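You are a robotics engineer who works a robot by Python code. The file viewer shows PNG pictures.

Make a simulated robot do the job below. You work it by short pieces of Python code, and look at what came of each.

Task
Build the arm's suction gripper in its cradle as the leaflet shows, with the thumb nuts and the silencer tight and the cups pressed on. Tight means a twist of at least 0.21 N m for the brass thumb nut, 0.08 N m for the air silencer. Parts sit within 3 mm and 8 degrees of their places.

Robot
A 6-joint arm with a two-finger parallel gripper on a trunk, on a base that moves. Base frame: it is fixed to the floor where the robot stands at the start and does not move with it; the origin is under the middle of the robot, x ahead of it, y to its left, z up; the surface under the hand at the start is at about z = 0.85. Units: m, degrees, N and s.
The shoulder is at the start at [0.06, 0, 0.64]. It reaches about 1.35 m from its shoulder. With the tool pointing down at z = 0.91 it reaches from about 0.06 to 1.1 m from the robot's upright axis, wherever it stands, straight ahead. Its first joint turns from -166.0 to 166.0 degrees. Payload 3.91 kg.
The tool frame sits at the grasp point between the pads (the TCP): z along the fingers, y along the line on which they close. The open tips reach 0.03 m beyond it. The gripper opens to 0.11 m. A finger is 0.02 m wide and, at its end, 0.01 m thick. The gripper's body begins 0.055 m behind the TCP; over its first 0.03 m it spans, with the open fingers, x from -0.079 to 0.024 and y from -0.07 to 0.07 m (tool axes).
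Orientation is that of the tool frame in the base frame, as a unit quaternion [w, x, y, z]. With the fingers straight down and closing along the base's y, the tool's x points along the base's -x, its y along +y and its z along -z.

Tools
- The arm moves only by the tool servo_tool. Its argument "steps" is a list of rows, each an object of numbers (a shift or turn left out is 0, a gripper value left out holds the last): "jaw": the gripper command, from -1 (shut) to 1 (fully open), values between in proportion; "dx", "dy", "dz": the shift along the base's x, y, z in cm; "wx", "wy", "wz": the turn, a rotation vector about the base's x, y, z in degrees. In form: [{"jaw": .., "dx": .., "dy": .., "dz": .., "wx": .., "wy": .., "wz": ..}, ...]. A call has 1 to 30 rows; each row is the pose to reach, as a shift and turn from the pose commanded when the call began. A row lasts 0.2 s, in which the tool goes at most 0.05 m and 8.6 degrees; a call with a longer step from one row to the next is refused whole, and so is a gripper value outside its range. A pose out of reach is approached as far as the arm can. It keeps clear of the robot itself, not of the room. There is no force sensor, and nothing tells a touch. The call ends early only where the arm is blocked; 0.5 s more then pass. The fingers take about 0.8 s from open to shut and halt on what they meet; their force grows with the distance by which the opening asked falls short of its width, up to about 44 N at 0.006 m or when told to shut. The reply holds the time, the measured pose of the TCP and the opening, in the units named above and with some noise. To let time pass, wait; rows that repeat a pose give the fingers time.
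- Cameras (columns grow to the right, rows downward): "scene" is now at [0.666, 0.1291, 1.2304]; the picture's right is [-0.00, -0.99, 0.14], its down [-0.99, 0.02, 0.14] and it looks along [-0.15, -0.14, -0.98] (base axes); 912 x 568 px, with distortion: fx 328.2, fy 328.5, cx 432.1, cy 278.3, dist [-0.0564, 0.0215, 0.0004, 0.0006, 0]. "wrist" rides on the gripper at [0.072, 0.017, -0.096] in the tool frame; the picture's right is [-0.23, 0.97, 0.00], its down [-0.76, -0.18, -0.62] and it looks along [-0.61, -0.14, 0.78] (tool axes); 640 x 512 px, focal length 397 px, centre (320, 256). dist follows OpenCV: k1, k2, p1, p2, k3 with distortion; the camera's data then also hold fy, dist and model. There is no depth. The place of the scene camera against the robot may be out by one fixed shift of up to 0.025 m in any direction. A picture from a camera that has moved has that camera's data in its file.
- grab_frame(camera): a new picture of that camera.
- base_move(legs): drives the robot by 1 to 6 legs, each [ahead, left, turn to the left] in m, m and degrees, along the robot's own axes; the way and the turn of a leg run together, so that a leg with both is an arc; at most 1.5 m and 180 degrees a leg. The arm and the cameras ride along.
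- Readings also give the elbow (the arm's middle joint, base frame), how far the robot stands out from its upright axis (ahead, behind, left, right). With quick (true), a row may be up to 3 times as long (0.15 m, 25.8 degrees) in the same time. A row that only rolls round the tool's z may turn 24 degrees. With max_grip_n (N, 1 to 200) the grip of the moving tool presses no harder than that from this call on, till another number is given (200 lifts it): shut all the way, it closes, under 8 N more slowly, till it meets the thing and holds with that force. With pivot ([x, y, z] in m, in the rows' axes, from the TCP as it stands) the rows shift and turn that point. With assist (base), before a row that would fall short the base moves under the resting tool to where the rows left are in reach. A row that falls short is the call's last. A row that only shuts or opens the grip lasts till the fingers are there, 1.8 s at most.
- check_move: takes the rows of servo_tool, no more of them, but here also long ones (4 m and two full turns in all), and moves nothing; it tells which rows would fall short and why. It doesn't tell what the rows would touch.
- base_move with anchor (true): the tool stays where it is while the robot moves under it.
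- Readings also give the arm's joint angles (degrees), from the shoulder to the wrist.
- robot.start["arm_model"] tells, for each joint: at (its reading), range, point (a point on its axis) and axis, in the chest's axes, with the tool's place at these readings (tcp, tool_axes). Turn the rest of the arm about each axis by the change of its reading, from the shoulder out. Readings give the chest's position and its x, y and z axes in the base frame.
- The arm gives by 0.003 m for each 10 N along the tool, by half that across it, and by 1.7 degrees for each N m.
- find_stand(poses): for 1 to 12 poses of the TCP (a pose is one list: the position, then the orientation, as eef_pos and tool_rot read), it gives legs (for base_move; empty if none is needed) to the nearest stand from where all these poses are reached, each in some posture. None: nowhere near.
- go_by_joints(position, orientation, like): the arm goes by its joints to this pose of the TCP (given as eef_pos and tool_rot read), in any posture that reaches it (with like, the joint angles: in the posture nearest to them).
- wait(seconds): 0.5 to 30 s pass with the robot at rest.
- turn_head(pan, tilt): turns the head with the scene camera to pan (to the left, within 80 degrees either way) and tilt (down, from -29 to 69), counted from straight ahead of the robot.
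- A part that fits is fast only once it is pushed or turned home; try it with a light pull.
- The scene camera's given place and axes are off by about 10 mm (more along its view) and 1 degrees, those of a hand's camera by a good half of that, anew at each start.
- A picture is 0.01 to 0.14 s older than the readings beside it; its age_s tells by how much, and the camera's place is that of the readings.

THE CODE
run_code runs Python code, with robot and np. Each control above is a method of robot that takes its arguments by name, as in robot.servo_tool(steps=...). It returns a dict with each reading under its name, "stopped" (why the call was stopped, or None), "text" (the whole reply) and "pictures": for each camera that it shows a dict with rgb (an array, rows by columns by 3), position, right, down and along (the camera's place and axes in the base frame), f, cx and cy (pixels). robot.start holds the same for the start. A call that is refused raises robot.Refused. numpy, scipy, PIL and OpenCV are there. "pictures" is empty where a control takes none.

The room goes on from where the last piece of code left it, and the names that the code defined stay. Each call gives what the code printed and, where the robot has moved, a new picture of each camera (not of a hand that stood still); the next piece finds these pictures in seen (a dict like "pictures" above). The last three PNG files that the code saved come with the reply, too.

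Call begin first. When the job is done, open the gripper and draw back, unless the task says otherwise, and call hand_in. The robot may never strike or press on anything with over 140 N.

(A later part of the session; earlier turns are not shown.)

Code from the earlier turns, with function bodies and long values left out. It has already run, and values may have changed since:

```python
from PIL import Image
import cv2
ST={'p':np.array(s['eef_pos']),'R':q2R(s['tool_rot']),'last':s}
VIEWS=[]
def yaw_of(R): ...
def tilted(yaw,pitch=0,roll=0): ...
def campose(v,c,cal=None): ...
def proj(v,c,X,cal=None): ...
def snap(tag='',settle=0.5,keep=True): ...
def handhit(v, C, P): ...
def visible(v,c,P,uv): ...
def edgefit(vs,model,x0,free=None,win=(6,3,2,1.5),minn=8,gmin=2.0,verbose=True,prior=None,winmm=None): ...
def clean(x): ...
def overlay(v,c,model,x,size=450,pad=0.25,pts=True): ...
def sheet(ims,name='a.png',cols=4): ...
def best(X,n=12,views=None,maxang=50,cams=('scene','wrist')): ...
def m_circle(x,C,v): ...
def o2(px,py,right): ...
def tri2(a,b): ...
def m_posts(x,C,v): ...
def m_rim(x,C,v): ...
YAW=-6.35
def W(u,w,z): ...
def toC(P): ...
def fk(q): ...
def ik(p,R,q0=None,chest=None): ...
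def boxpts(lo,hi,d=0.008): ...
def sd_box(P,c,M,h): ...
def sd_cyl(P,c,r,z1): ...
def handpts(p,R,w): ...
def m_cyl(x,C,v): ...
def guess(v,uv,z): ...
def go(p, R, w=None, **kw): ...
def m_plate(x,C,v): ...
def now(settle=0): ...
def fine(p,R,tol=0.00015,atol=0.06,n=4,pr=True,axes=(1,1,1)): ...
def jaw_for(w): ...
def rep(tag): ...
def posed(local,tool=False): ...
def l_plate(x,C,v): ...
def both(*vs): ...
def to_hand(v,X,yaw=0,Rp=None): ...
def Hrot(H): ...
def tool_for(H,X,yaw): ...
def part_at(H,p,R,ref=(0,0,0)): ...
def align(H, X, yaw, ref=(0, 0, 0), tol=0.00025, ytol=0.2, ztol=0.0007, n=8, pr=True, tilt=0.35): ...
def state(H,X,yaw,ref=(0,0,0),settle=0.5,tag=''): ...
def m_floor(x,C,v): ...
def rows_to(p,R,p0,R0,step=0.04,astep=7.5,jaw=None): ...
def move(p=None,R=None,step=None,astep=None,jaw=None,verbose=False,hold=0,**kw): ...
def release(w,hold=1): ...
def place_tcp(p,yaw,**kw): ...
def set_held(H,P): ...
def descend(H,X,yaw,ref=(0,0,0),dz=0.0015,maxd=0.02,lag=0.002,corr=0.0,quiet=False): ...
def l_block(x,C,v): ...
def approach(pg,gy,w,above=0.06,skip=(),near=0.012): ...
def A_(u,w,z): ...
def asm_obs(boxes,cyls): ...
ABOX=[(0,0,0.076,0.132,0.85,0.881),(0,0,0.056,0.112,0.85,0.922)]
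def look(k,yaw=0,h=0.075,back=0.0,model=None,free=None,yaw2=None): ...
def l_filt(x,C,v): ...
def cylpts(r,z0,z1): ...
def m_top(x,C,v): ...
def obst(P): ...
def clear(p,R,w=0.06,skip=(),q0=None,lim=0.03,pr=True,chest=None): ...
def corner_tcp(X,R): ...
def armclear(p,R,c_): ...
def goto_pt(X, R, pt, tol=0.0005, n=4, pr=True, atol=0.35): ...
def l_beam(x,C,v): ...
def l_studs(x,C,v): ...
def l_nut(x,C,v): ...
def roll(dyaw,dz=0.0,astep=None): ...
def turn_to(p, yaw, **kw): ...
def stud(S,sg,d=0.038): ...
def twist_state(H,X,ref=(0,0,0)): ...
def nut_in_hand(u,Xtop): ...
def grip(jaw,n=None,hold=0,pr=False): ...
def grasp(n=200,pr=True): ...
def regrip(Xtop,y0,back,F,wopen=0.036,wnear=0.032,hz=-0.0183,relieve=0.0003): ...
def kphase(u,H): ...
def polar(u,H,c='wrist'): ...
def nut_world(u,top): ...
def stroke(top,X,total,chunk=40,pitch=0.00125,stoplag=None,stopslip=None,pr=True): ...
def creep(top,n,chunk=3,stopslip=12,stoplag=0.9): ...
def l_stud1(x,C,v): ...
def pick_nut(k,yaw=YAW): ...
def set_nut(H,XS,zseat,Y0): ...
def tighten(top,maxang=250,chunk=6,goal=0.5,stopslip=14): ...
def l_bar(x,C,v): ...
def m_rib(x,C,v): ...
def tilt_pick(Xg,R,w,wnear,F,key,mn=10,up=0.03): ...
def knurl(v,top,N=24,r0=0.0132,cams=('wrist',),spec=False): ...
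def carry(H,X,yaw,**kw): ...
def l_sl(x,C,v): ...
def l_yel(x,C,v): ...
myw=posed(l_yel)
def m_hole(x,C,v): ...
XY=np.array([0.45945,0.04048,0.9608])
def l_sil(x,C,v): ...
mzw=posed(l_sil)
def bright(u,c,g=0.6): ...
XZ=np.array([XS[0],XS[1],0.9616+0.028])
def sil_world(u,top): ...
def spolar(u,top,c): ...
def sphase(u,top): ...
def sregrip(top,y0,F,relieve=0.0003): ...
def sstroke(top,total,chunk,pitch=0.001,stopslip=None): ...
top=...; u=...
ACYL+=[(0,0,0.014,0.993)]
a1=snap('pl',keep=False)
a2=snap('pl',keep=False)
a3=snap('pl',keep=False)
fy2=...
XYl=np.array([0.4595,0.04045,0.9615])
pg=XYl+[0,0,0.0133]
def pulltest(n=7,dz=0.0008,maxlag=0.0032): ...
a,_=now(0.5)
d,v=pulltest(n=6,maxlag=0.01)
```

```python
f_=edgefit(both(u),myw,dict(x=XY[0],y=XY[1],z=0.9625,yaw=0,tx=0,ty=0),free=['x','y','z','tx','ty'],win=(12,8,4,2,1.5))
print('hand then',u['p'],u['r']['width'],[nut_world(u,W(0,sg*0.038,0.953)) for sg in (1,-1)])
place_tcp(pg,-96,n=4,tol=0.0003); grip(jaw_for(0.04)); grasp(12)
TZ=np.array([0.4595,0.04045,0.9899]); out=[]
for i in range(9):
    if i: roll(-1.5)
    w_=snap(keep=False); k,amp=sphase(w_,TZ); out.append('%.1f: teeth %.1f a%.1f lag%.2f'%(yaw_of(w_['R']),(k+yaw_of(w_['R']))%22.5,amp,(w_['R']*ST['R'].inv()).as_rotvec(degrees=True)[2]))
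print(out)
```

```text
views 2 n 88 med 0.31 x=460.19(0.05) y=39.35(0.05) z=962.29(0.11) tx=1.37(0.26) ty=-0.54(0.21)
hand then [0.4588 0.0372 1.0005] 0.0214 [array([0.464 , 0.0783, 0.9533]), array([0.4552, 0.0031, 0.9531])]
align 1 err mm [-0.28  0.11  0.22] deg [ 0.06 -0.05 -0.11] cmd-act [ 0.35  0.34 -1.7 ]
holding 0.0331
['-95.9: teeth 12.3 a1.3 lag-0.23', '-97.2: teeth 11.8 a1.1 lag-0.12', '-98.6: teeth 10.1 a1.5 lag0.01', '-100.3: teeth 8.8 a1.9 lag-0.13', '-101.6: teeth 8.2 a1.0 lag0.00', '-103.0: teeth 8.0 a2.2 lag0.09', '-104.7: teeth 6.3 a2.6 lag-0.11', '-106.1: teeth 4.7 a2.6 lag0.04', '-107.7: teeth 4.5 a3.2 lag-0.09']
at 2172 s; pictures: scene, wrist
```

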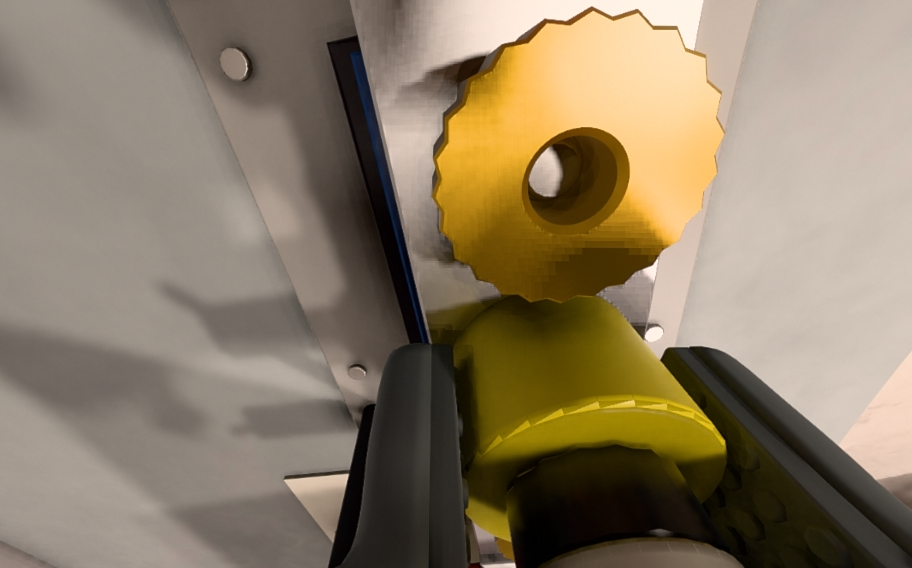

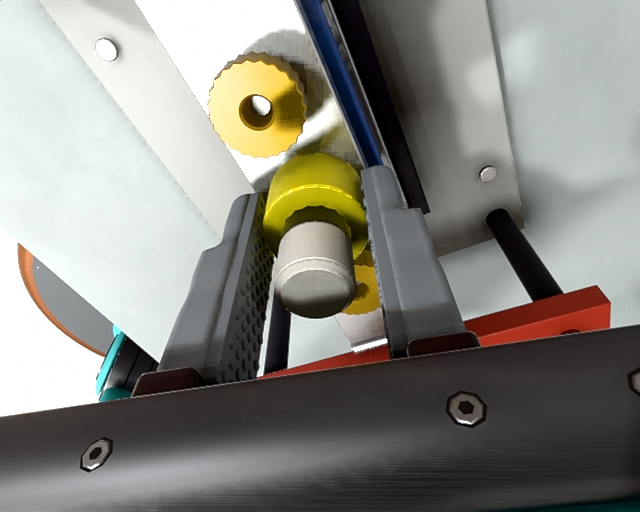

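```python
release(0.044); roll(42); place_tcp(pg,-66,n=4,tol=0.0003); grip(jaw_for(0.04)); grasp(12)
def wpolar(u,top,c,z,r0,r1,half=80):
    C,_=campose(u,c); a=np.radians(np.arange(0,360,0.3)); rr=np.linspace(r0,r1,36)
    P=np.array(top)+np.stack([np.cos(a)[None]*rr[:,None],np.sin(a)[None]*rr[:,None],np.full((36,len(a)),z)],-1)
    uv=proj(u,c,P).astype(np.float32); return cv2.remap(u[c]['rgb'],uv[...,0],uv[...,1],cv2.INTER_CUBIC)
out=[]; U=[]; L=[]
for i in range(15):
    if i: roll(-3)
    w_=snap(keep=False); U.append(w_); k,amp=sphase(w_,TZ); L.append((w_['R']*ST['R'].inv()).as_rotvec(degrees=True)[2]); out.append('%.0f:%.1f'%(yaw_of(w_['R']),(k+yaw_of(w_['R']))%22.5))
print(out); print(np.round(L,2),np.mean(L[2:]))
release(0.044); roll(45); roll(-3); B_=[]
for i in range(14):
    roll(-3); a,Ra=now(0.5); B_.append((Ra*ST['R'].inv()).as_rotvec(degrees=True)[2])
print(np.round(B_,2),np.mean(B_))
Image.fromarray(np.vstack([wpolar(w_,TZ,'wrist',-0.028,0.013,0.0085)[:,50:550] for w_ in U])).resize((1000,810)).save('a.png')
```

```text
align 0 err mm [ 0.08 -0.1   0.53] deg [ 0.07  0.01 -0.29] cmd-act [ 0.69  0.23 -1.4 ]
holding 0.033
['-66:5.6', '-69:4.5', '-71:1.5', '-75:1.2', '-78:22.2', '-80:21.9', '-84:20.5', '-87:17.7', '-89:15.3', '-93:13.8', '-96:11.0', '-98:7.7', '-102:6.4', '-105:3.3', '-107:2.4']
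[-0.09  0.03  0.16 -0.03  0.05  0.18 -0.15  0.04  0.2  -0.11  0.    0.17 -0.06  0.04  0.19] 0.052818150598239404
[-0.28 -0.33 -0.07 -0.08 -0.08 -0.08 -0.09 -0.09 -0.09 -0.1  -0.09 -0.1  -0.11 -0.11] -0.12129128559364932
at 2212 s; pictures: scene, wrist, a.png
```

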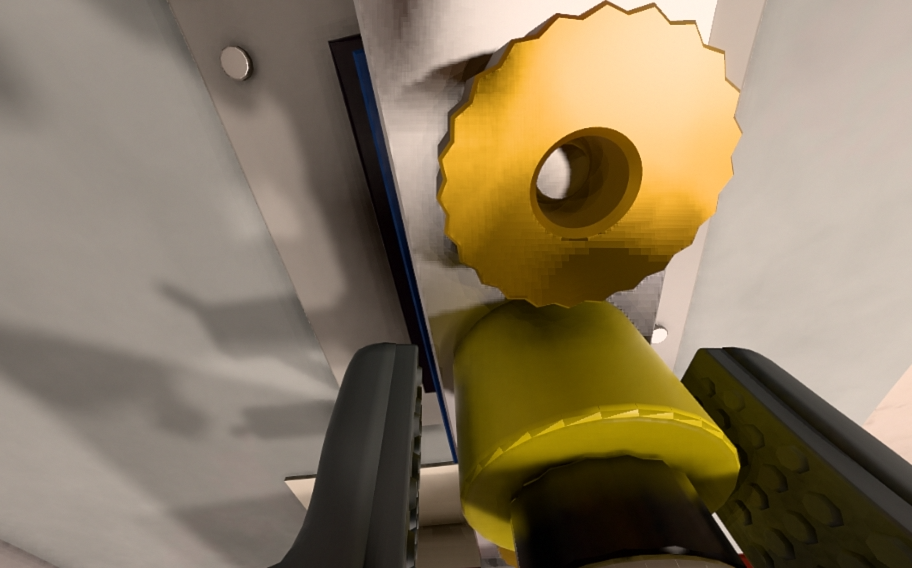

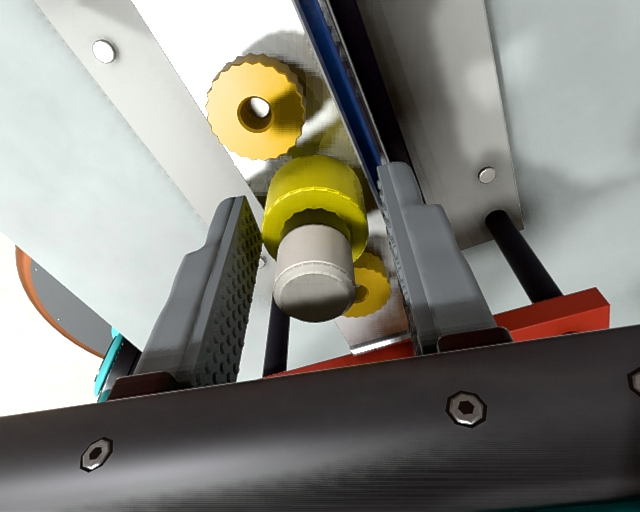

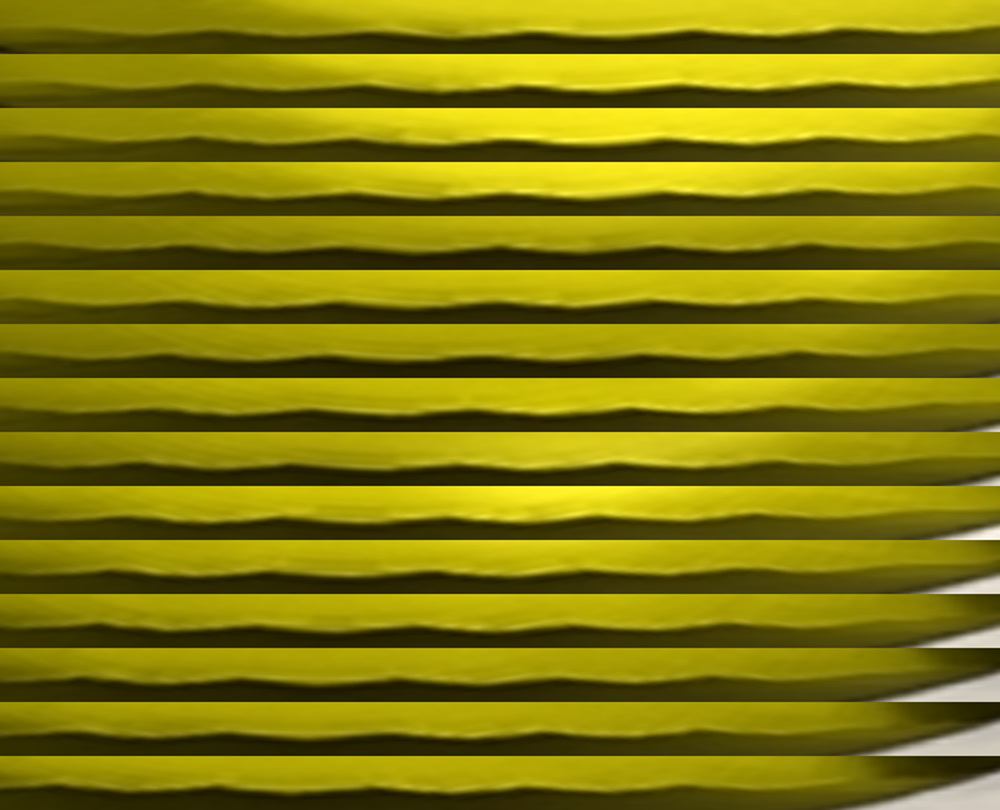

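```python
move(ST['p']+[0,0,0.0245],step=0.008); grip(jaw_for(0.031))
def sgrip(y0,F):
    y=yaw_of(ST['R'])
    if ST['hold']: release(0.031)
    roll((y0-y)%360,astep=20)
    align(dict(x=0,y=0.0002,z=-0.0095,yaw=0),TZ,y0,tol=0.0003,ytol=3,n=6,ztol=0.0006,tilt=0.35)
    grip(jaw_for(0.027)); grasp(F,False)
def sturn(n,chunk,stopslip=None):
    u=snap(keep=False,settle=0); k0=sphase(u,TZ)[0]; slip=0; out=[]; lags=[]; z0=u['p'][2]
    for i in range(n):
        roll(-chunk); u=snap(keep=False); ly=(u['R']*ST['R'].inv()).as_rotvec(degrees=True)[2]
        k,amp=sphase(u,TZ); slip+=(k-k0+8)%22.5-8; k0=k; lags.append(ly)
        out.append('%d:%.2f/s%.0f'%(yaw_of(u['R']),ly,slip))
        if stopslip and slip>stopslip: break
    t=sil_world(u,TZ)
    print(' '.join(out),'| tool sank %.2f'%((z0-u['p'][2])*1000),'top',((t-XZ)*1000).round(2),'mean lag',[round(float(np.mean(lags[i:i+8])),2) for i in range(0,len(lags),8)]); return lags,slip
sgrip(50,20); lags,slip=sturn(32,5,stopslip=30)
```

```text
align 6 err mm [-0.63  0.51 -0.09] deg [-0.26 -0.04  0.35] cmd-act [-0.41  1.23 -0.59]
44:-0.07/s0 40:0.16/s-0 34:-0.16/s1 30:0.06/s3 24:-0.13/s8 20:0.04/s8 15:0.08/s10 9:-0.07/s10 5:0.03/s10 0:0.11/s10 -5:-0.17/s11 -10:-0.14/s10 -15:-0.09/s10 -19:0.00/s10 -25:-0.40/s10 -29:0.11/s9 -35:-0.23/s9 -40:-0.17/s10 -45:-0.25/s10 -50:-0.16/s9 -55:-0.13/s9 -60:-0.11/s10 -65:-0.22/s13 -70:-0.11/s10 -75:-0.19/s11 -80:-0.14/s11 -85:-0.09/s9 -90:-0.10/s11 -95:-0.01/s11 -99:0.02/s11 -105:-0.13/s12 -110:-0.05/s11 | tool sank -0.33 top [0.21 0.13 0.54] mean lag [-0.01, -0.07, -0.17, -0.09]
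at 2263 s; pictures: scene, wrist
```

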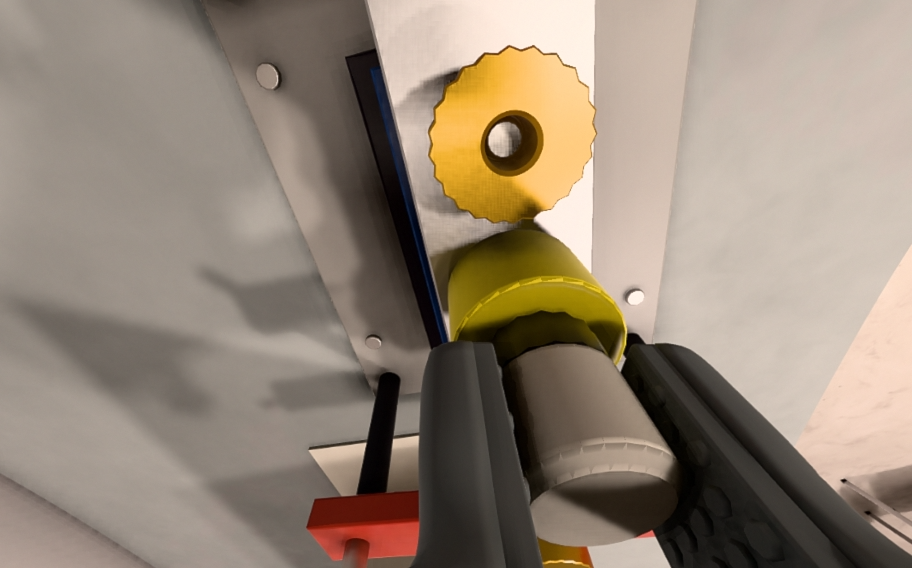

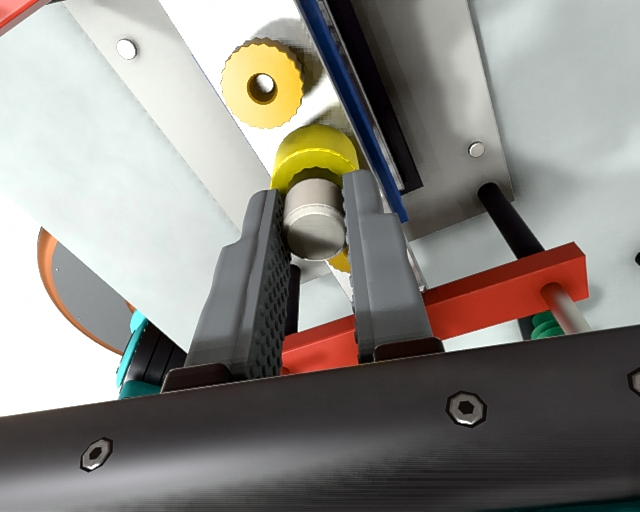

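```python
release(0.031); roll(150,astep=20)
def centre(Hh,X,yaw,tol=0.0003,n=16,ztol=0.0007):
    for i in range(n):
        a,Ra=now(0.5); Q,Rp=part_at(Hh,a,Ra); e=np.array(X)-Q
        if np.hypot(*e[:2])<tol*(1+0.04*i) and abs(e[2])<ztol: break
        move(ST['p']+e*0.6)
    print('centre',i,(e*1000).round(2),'tilt',(Ra*tilted(yaw_of(Ra)).inv()).as_rotvec(degrees=True).round(2),'cmd-act',((ST['p']-a)*1000).round(2))
Hs=dict(x=0,y=0.0002,z=-0.0105,yaw=0)
# no-load lag over the same rolls first
y1=yaw_of(ST['R']); centre(Hs,TZ,y1); roll(-3); B_=[]
for i in range(24):
    roll(-3); a,Ra=now(0.5); B_.append((Ra*ST['R'].inv()).as_rotvec(degrees=True)[2])
print('free',np.round(B_,2),np.mean(B_))
roll(75,astep=20); centre(Hs,TZ,y1); v=snap(keep=False); print('top',(sil_world(v,TZ)-XZ)*1000)
grip(jaw_for(0.027)); grasp(200)
a0,_=now(0.5); move(ST['p']-[0,0,0.004],step=0.002); a,_=now(0.5); print('pressed',(a-a0)*1000)
lags,slip=sturn(12,3,stopslip=20)
```

```text
centre 1 [0.13 0.13 0.07] tilt [ 0.2  -0.16  0.  ] cmd-act [ 0.54  0.29 -1.56]
free [-0.17 -0.2  -0.28 -0.35 -0.37 -0.12 -0.13 -0.12 -0.13 -0.17 -0.21 -0.29 -0.08 -0.08 -0.08 -0.08 -0.08 -0.09 -0.09 -0.09 -0.09 -0.1  -0.1  -0.1 ] -0.14997999096130069
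centre 13 [-0.08  0.23  0.41] tilt [0.16 0.07 0.  ] cmd-act [ 1.05  0.63 -1.34]
top [0.1746 0.3215 0.3   ]
holding 0.0204
pressed [-0.1731 -0.1131 -0.1323]
37:0.01/s-1 34:0.11/s-1 31:0.03/s-0 28:0.14/s0 24:-0.00/s0 22:0.13/s0 18:-0.07/s0 16:0.02/s0 13:0.16/s0 9:-0.28/s-0 6:-0.15/s0 3:-0.01/s-0 | tool sank -0.05 top [0.49 0.05 0.28] mean lag [0.05, -0.07]
at 2326 s; pictures: scene, wrist
```

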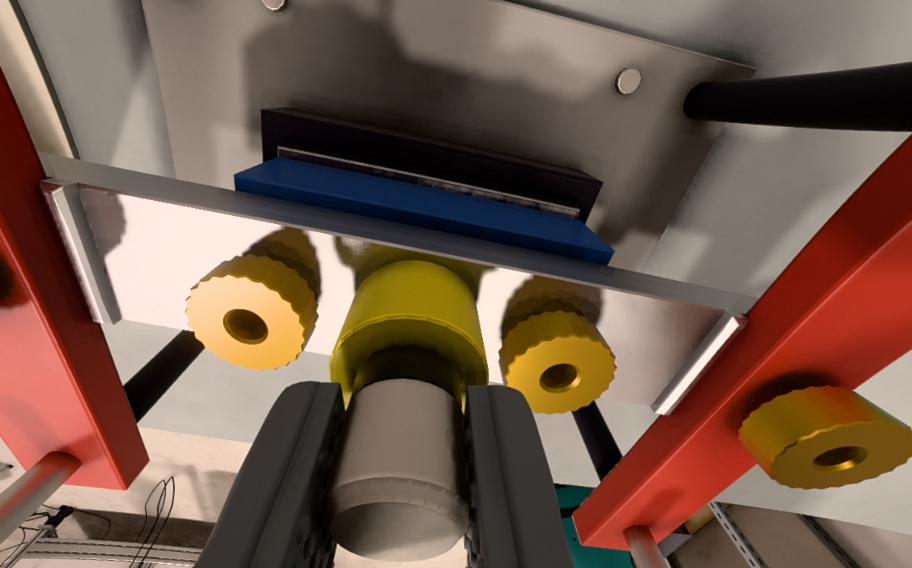

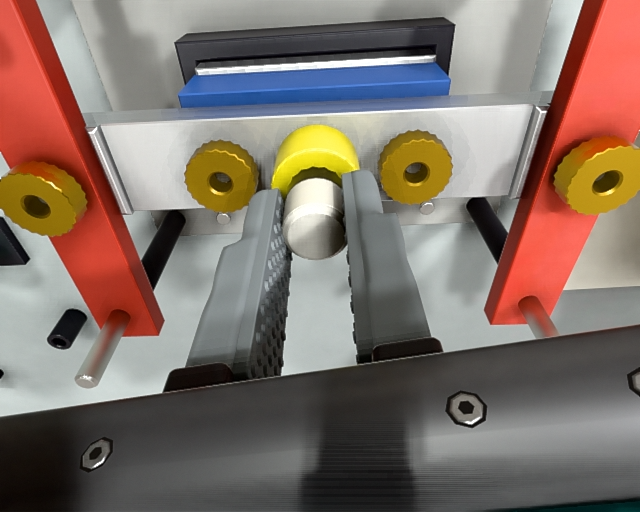

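```python
move(ST['p']-[0,0,0.0025],step=0.002); a,_=now(0.5); print((ST['p']-a)*1000)
lags,slip=sturn(16,3,stopslip=20)
print('twist',(np.mean(lags)-np.mean(B_[12:]))/1.7, 'vs all free',(np.mean(lags)-np.mean(B_))/1.7)
```

```text
[ 1.0469  0.3505 -8.5868]
0:-0.10/s-0 -2:-0.09/s0 -5:-0.03/s0 -7:0.09/s0 -11:-0.03/s1 -13:0.15/s1 -17:-0.12/s1 -20:-0.04/s1 -22:0.12/s1 -26:-0.19/s1 -29:-0.01/s1 -31:0.17/s0 -35:-0.12/s0 -37:0.13/s0 -40:0.17/s0 -44:-0.16/s0 | tool sank -0.03 top [ 0.41 -0.15  0.44] mean lag [-0.02, 0.01]
twist 0.050333009938045556 vs all free 0.08616997712260645
at 2345 s; pictures: scene, wrist
```

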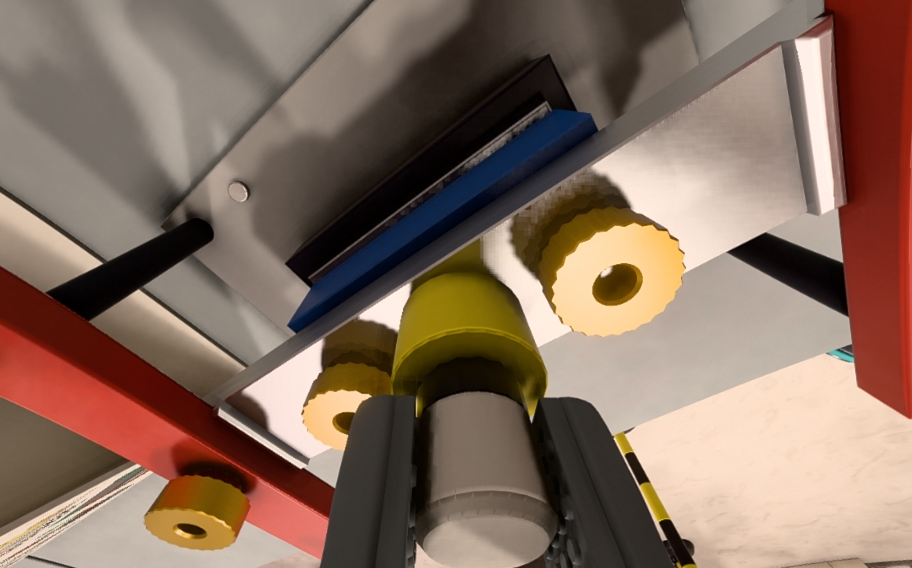

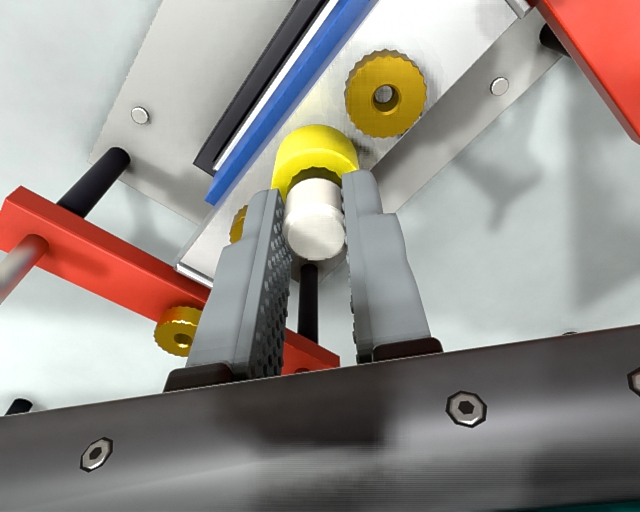

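```python
move(ST['p']+[0,0,0.006],step=0.003)
def gauge(F,y0=30,n=9,chunk=5):
    if ST['hold']: release(0.031)
    roll((y0-yaw_of(ST['R']))%360,astep=20); centre(Hs,TZ,y0,tol=0.00035); grip(jaw_for(0.027)); grasp(F,False)
    move(ST['p']-[0,0,0.0005]); print('F',F,end=' '); return sturn(n,chunk)
for F in (8,12,16): gauge(F)
```

```text
centre 2 [-0.19  0.03  0.47] tilt [0.31 0.04 0.  ] cmd-act [ 0.8   0.58 -1.29]
F 8 24:-0.18/s-2 20:0.01/s-1 15:0.12/s-1 9:-0.11/s-1 4:-0.24/s-1 0:-0.09/s-1 -4:0.05/s-1 -10:-0.33/s-1 -15:-0.23/s-1 | tool sank 0.05 top [0.35 0.04 0.43] mean lag [-0.1, -0.23]
centre 2 [-0.28  0.17  0.08] tilt [0.28 0.15 0.  ] cmd-act [ 0.1   1.47 -1.  ]
F 12 24:-0.17/s-0 20:0.01/s0 15:0.09/s0 9:-0.27/s1 4:-0.18/s1 0:-0.03/s1 -4:0.09/s1 -10:-0.32/s1 -15:-0.32/s1 | tool sank 0.15 top [0.37 0.24 0.4 ] mean lag [-0.1, -0.32]
centre 5 [-0.23  0.07  0.49] tilt [0.39 0.2  0.  ] cmd-act [ 0.89  0.4  -0.34]
F 16 24:-0.20/s-1 19:-0.07/s-2 15:0.01/s-1 10:0.11/s-1 4:-0.07/s-1 0:0.03/s-2 -4:0.07/s-1 -10:-0.35/s-2 -15:-0.44/s-1 | tool sank -0.14 top [ 0.74 -0.29  0.62] mean lag [-0.06, -0.44]
at 2400 s; pictures: scene, wrist
```

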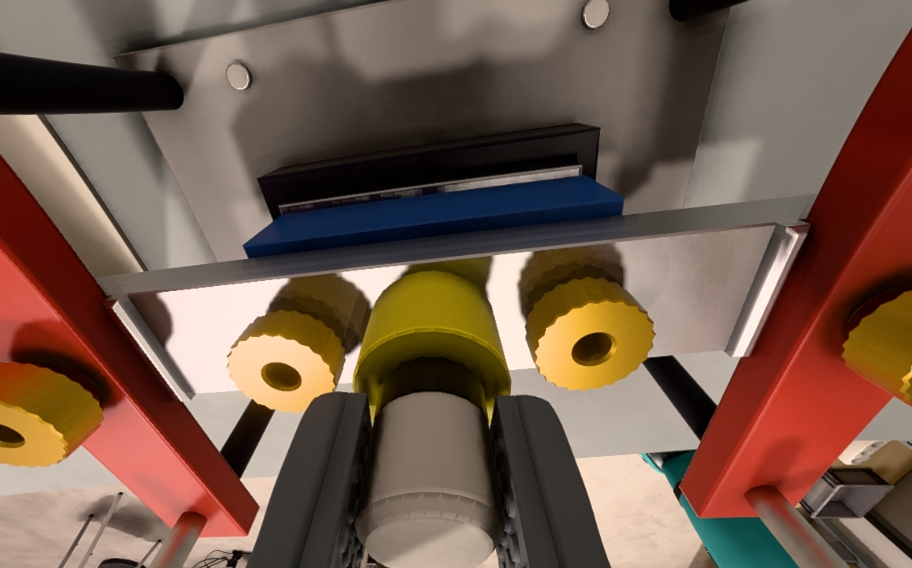

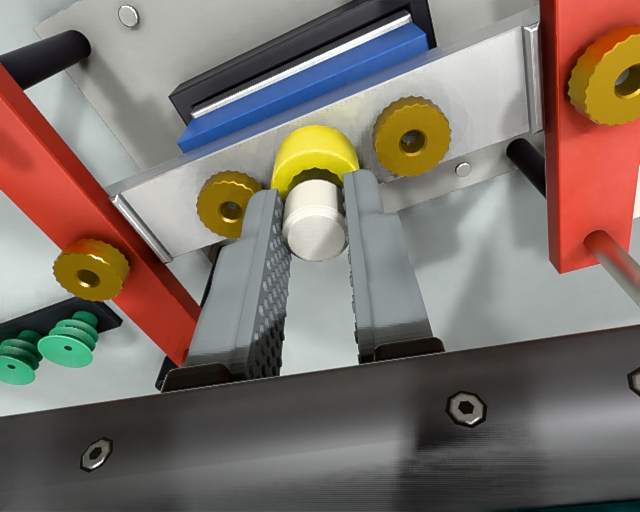

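```python
def strip(u,top,c,z,r0,r1,a0,a1,n=36,res=0.15):
    a=np.radians(np.arange(a0,a1,res)); rr=np.linspace(r0,r1,n)
    P=np.array(top)+np.stack([np.cos(a)[None]*rr[:,None],np.sin(a)[None]*rr[:,None],np.full((n,len(a)),z)],-1)
    uv=proj(u,c,P).astype(np.float32); im=cv2.remap(u[c]['rgb'],uv[...,0],uv[...,1],cv2.INTER_CUBIC).astype(float)
    return np.clip(im*170/np.percentile(im[...,:2],85),0,255).astype(np.uint8)
roll(-70); U=[]
for i in range(10):
    roll(-3); U.append(snap(keep=False))
def film(U,name='a.png'):
    y=yaw_of(U[len(U)//2]['R'])
    Image.fromarray(np.vstack([np.hstack([strip(w_,TZ,'scene',-0.0284,0.0188,0.0148,y-75,y+25,50),strip(w_,TZ,'wrist',-0.028,0.013,0.0085,y+130,y+230,50)]) for w_ in U])).save(name)
film(U); print([round(yaw_of(w_['R']),1) for w_ in U])
```

```text
[-88.3, -91.3, -94.3, -97.1, -100.0, -103.1, -106.0, -109.0, -112.1, -115.1]
at 2413 s; pictures: scene, wrist, a.png
```

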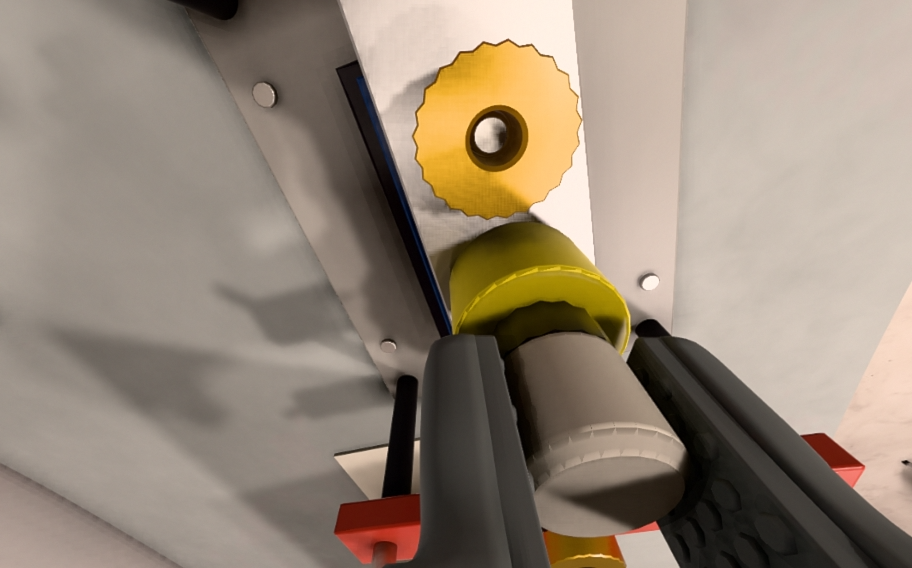

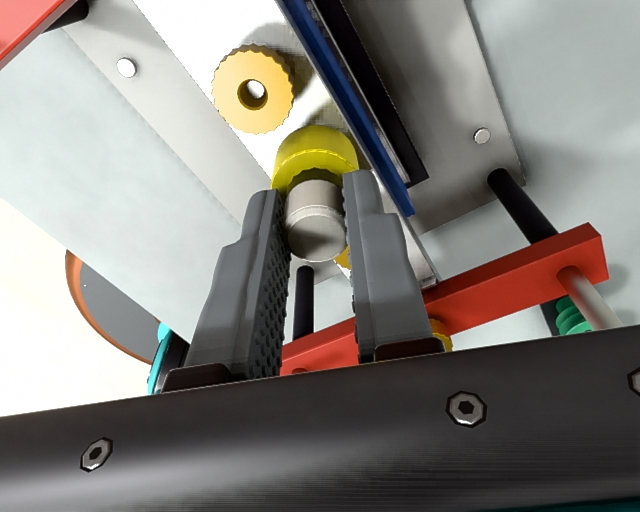

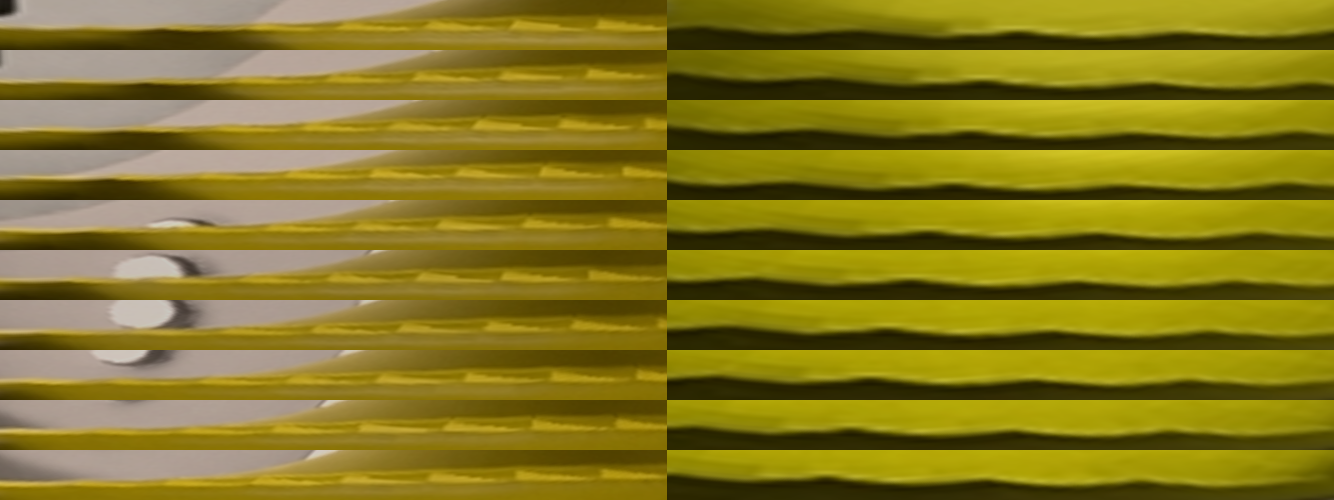

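```python
import inspect
ims=[VIEWS[i]['scene']['rgb'] for i in (2,3,4,5)]
Image.fromarray(np.vstack([np.hstack(ims[:2]),np.hstack(ims[2:])])).save('a.png')
ims=[VIEWS[i]['scene']['rgb'] for i in (8,9,10,11)]
Image.fromarray(np.vstack([np.hstack(ims[:2]),np.hstack(ims[2:])])).save('b.png')
v=snap(keep=False,settle=0)
Image.fromarray(np.hstack([v['scene']['rgb'][:512],v['wrist']['rgb']])).save('s.png')
```

```text
at 2413 s; pictures: a.png, b.png, s.png
```

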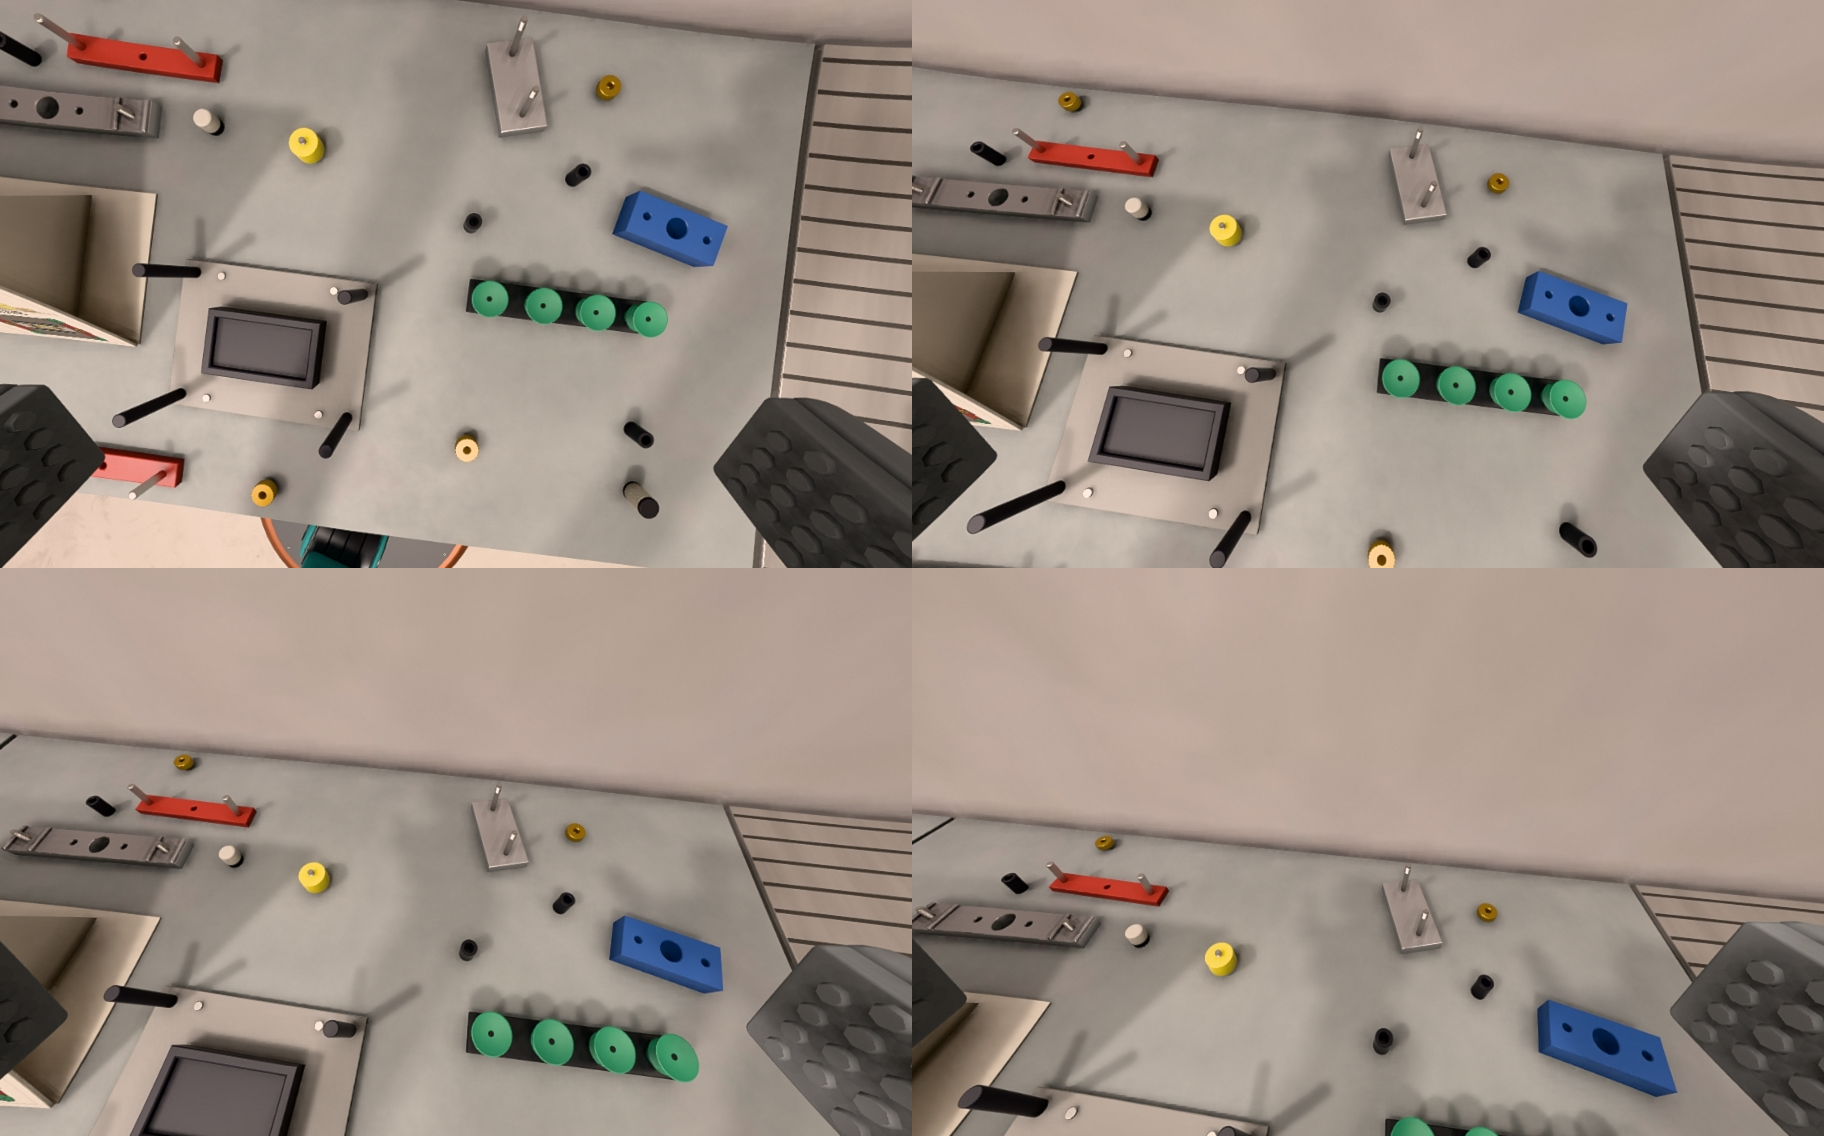

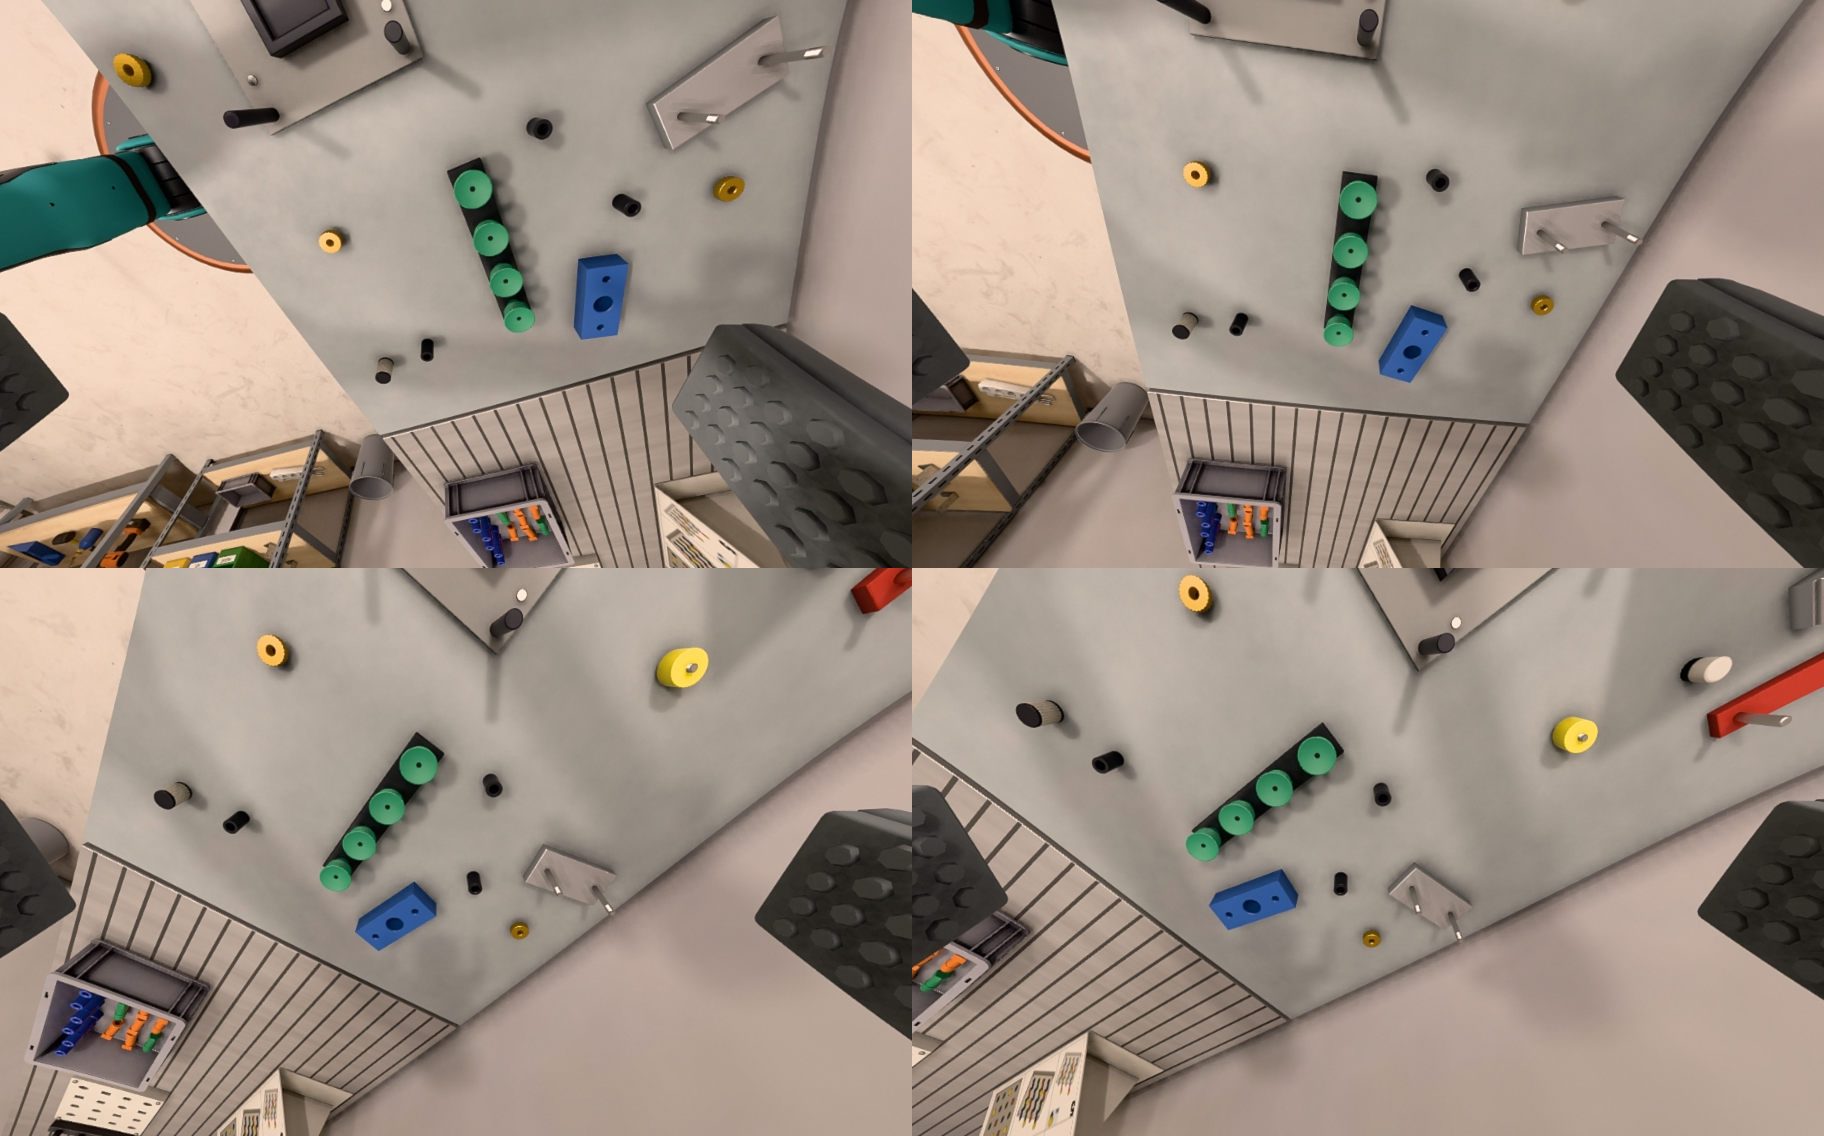

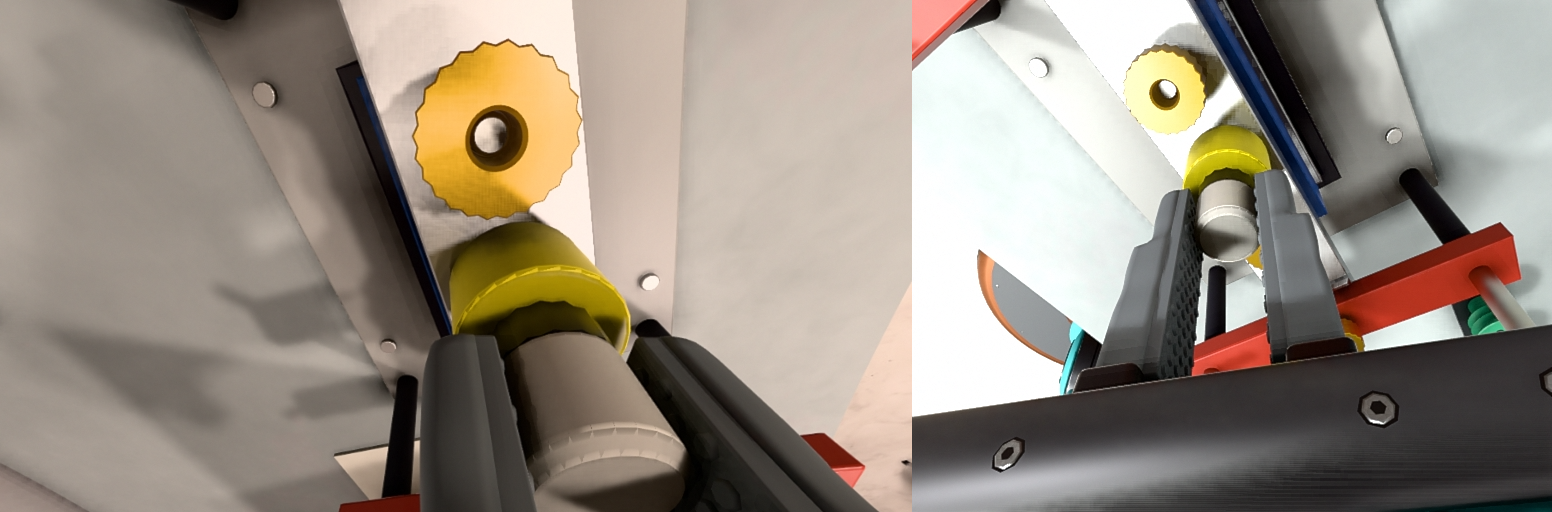

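```python
cands=[]
def addv(name,v):
    if isinstance(v,dict) and 'scene' in v and isinstance(v['scene'],dict) and 'rgb' in v['scene'] and 'p' in v: cands.append((name,v))
for k,val in list(globals().items()):
    addv(k,val)
    if isinstance(val,(list,tuple)) and k!='cands':
        for i,x in enumerate(val): addv('%s[%d]'%(k,i),x)
print(len(cands))
Lc=W(0.12,0.3,0.98)
res=[]
for n,v in cands:
    for c in ('scene','wrist'):
        if c not in v: continue
        C,Rm=campose(v,c)
        al=np.array(v[c]['along']); d=Lc-C
        res.append((round(float(np.degrees(np.arccos(al@d/np.linalg.norm(d)))),1),round(float(np.linalg.norm(d)),2),n,c))
res.sort(); print(res[:25])
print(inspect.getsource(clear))
```

```text
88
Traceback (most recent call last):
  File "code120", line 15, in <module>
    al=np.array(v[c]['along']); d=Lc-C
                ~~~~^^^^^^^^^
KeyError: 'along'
at 2413 s; pictures: none, as the robot has not moved
```

```python
res=[]
for n,v in cands:
    for c in ('scene','wrist'):
        if c not in v: continue
        try:
            C,Rm=campose(v,c); uv=proj(v,c,Lc[None])[0]; h,w_=v[c]['rgb'].shape[:2]
            Rm=Rm.as_matrix() if hasattr(Rm,'as_matrix') else Rm
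            res.append((round(float(np.hypot(uv[0]-w_/2,uv[1]-h/2))),round(float(np.linalg.norm(Lc-C)),2),n,c,np.round(v['p'],2).tolist()))
        except Exception as e: pass
res.sort(); print(*res[:20],sep='\n')
```

```text
(75, 0.33, 'VIEWS[46]', 'scene', [0.72, 0.35, 1.25])
(75, 0.33, 'vc', 'scene', [0.72, 0.35, 1.25])
(120, 0.55, 'VIEWS[13]', 'wrist', [0.5, -0.08, 1.1])
(152, 0.65, 'VIEWS[9]', 'wrist', [0.5, -0.15, 1.22])
(173, 0.35, 'VIEWS[45]', 'scene', [0.72, 0.2, 1.25])
(173, 0.35, 'vb', 'scene', [0.72, 0.2, 1.25])
(212, 0.65, 'VIEWS[10]', 'wrist', [0.5, -0.15, 1.22])
(213, 0.65, 'VIEWS[8]', 'wrist', [0.5, -0.15, 1.22])
(248, 0.46, 'VIEWS[31]', 'wrist', [0.45, 0.0, 1.05])
(262, 0.53, 'VIEWS[14]', 'wrist', [0.5, -0.08, 1.1])
(279, 0.53, 'VIEWS[12]', 'wrist', [0.5, -0.08, 1.1])
(280, 0.46, 'VIEWS[28]', 'wrist', [0.5, -0.03, 1.02])
(284, 0.64, 'VIEWS[11]', 'wrist', [0.5, -0.15, 1.22])
(310, 0.39, 'v0', 'wrist', [0.57, 0.15, 1.23])
(313, 0.32, 'v0', 'scene', [0.57, 0.15, 1.23])
(319, 0.42, 'VIEWS[44]', 'scene', [0.6, 0.05, 1.27])
(319, 0.42, 'va', 'scene', [0.6, 0.05, 1.27])
(322, 0.48, 'VIEWS[20]', 'scene', [0.5, -0.08, 1.1])
(324, 0.46, 'VIEWS[27]', 'wrist', [0.5, -0.03, 1.02])
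(325, 0.41, 'u', 'wrist', [0.46, 0.04, 1.0])
at 2413 s; pictures: none, as the robot has not moved
```

```python
u0=snap(keep=False); print('cmd-act',((ST['p']-u0['p'])*1000).round(2),'top',((sil_world(u0,TZ)-XZ)*1000).round(2),XZ,TZ)
d,v=pulltest(n=8,dz=0.0008,maxlag=0.0036)
print('top at pull',((sil_world(v,TZ)-XZ)*1000).round(2),'cmd-act',((v['cp']-v['p'])*1000).round(2))
u1=snap(keep=False); print('cmd-act',((ST['p']-u1['p'])*1000).round(2),'top',((sil_world(u1,TZ)-XZ)*1000).round(2))
Image.fromarray(np.hstack([u0['scene']['rgb'][150:568,380:780],v['scene']['rgb'][150:568,380:780],u1['scene']['rgb'][150:568,380:780]])).save('a.png')
```

```text
cmd-act [ 0.91  0.23 -1.1 ] top [ 0.54 -0.52  0.67] [0.4595 0.0404 0.9896] [0.4595 0.0404 0.9899]
pull cmd:act 0.8:0.09 1.6:1.19 2.4:1.49 3.2:2.72
top at pull [ 0.71 -1.44  1.37] cmd-act [ 0.91  0.52 -0.62]
cmd-act [ 1.21  0.92 -1.46] top [ 0.25 -1.13  0.69]
at 2418 s; pictures: scene, wrist, a.png
```

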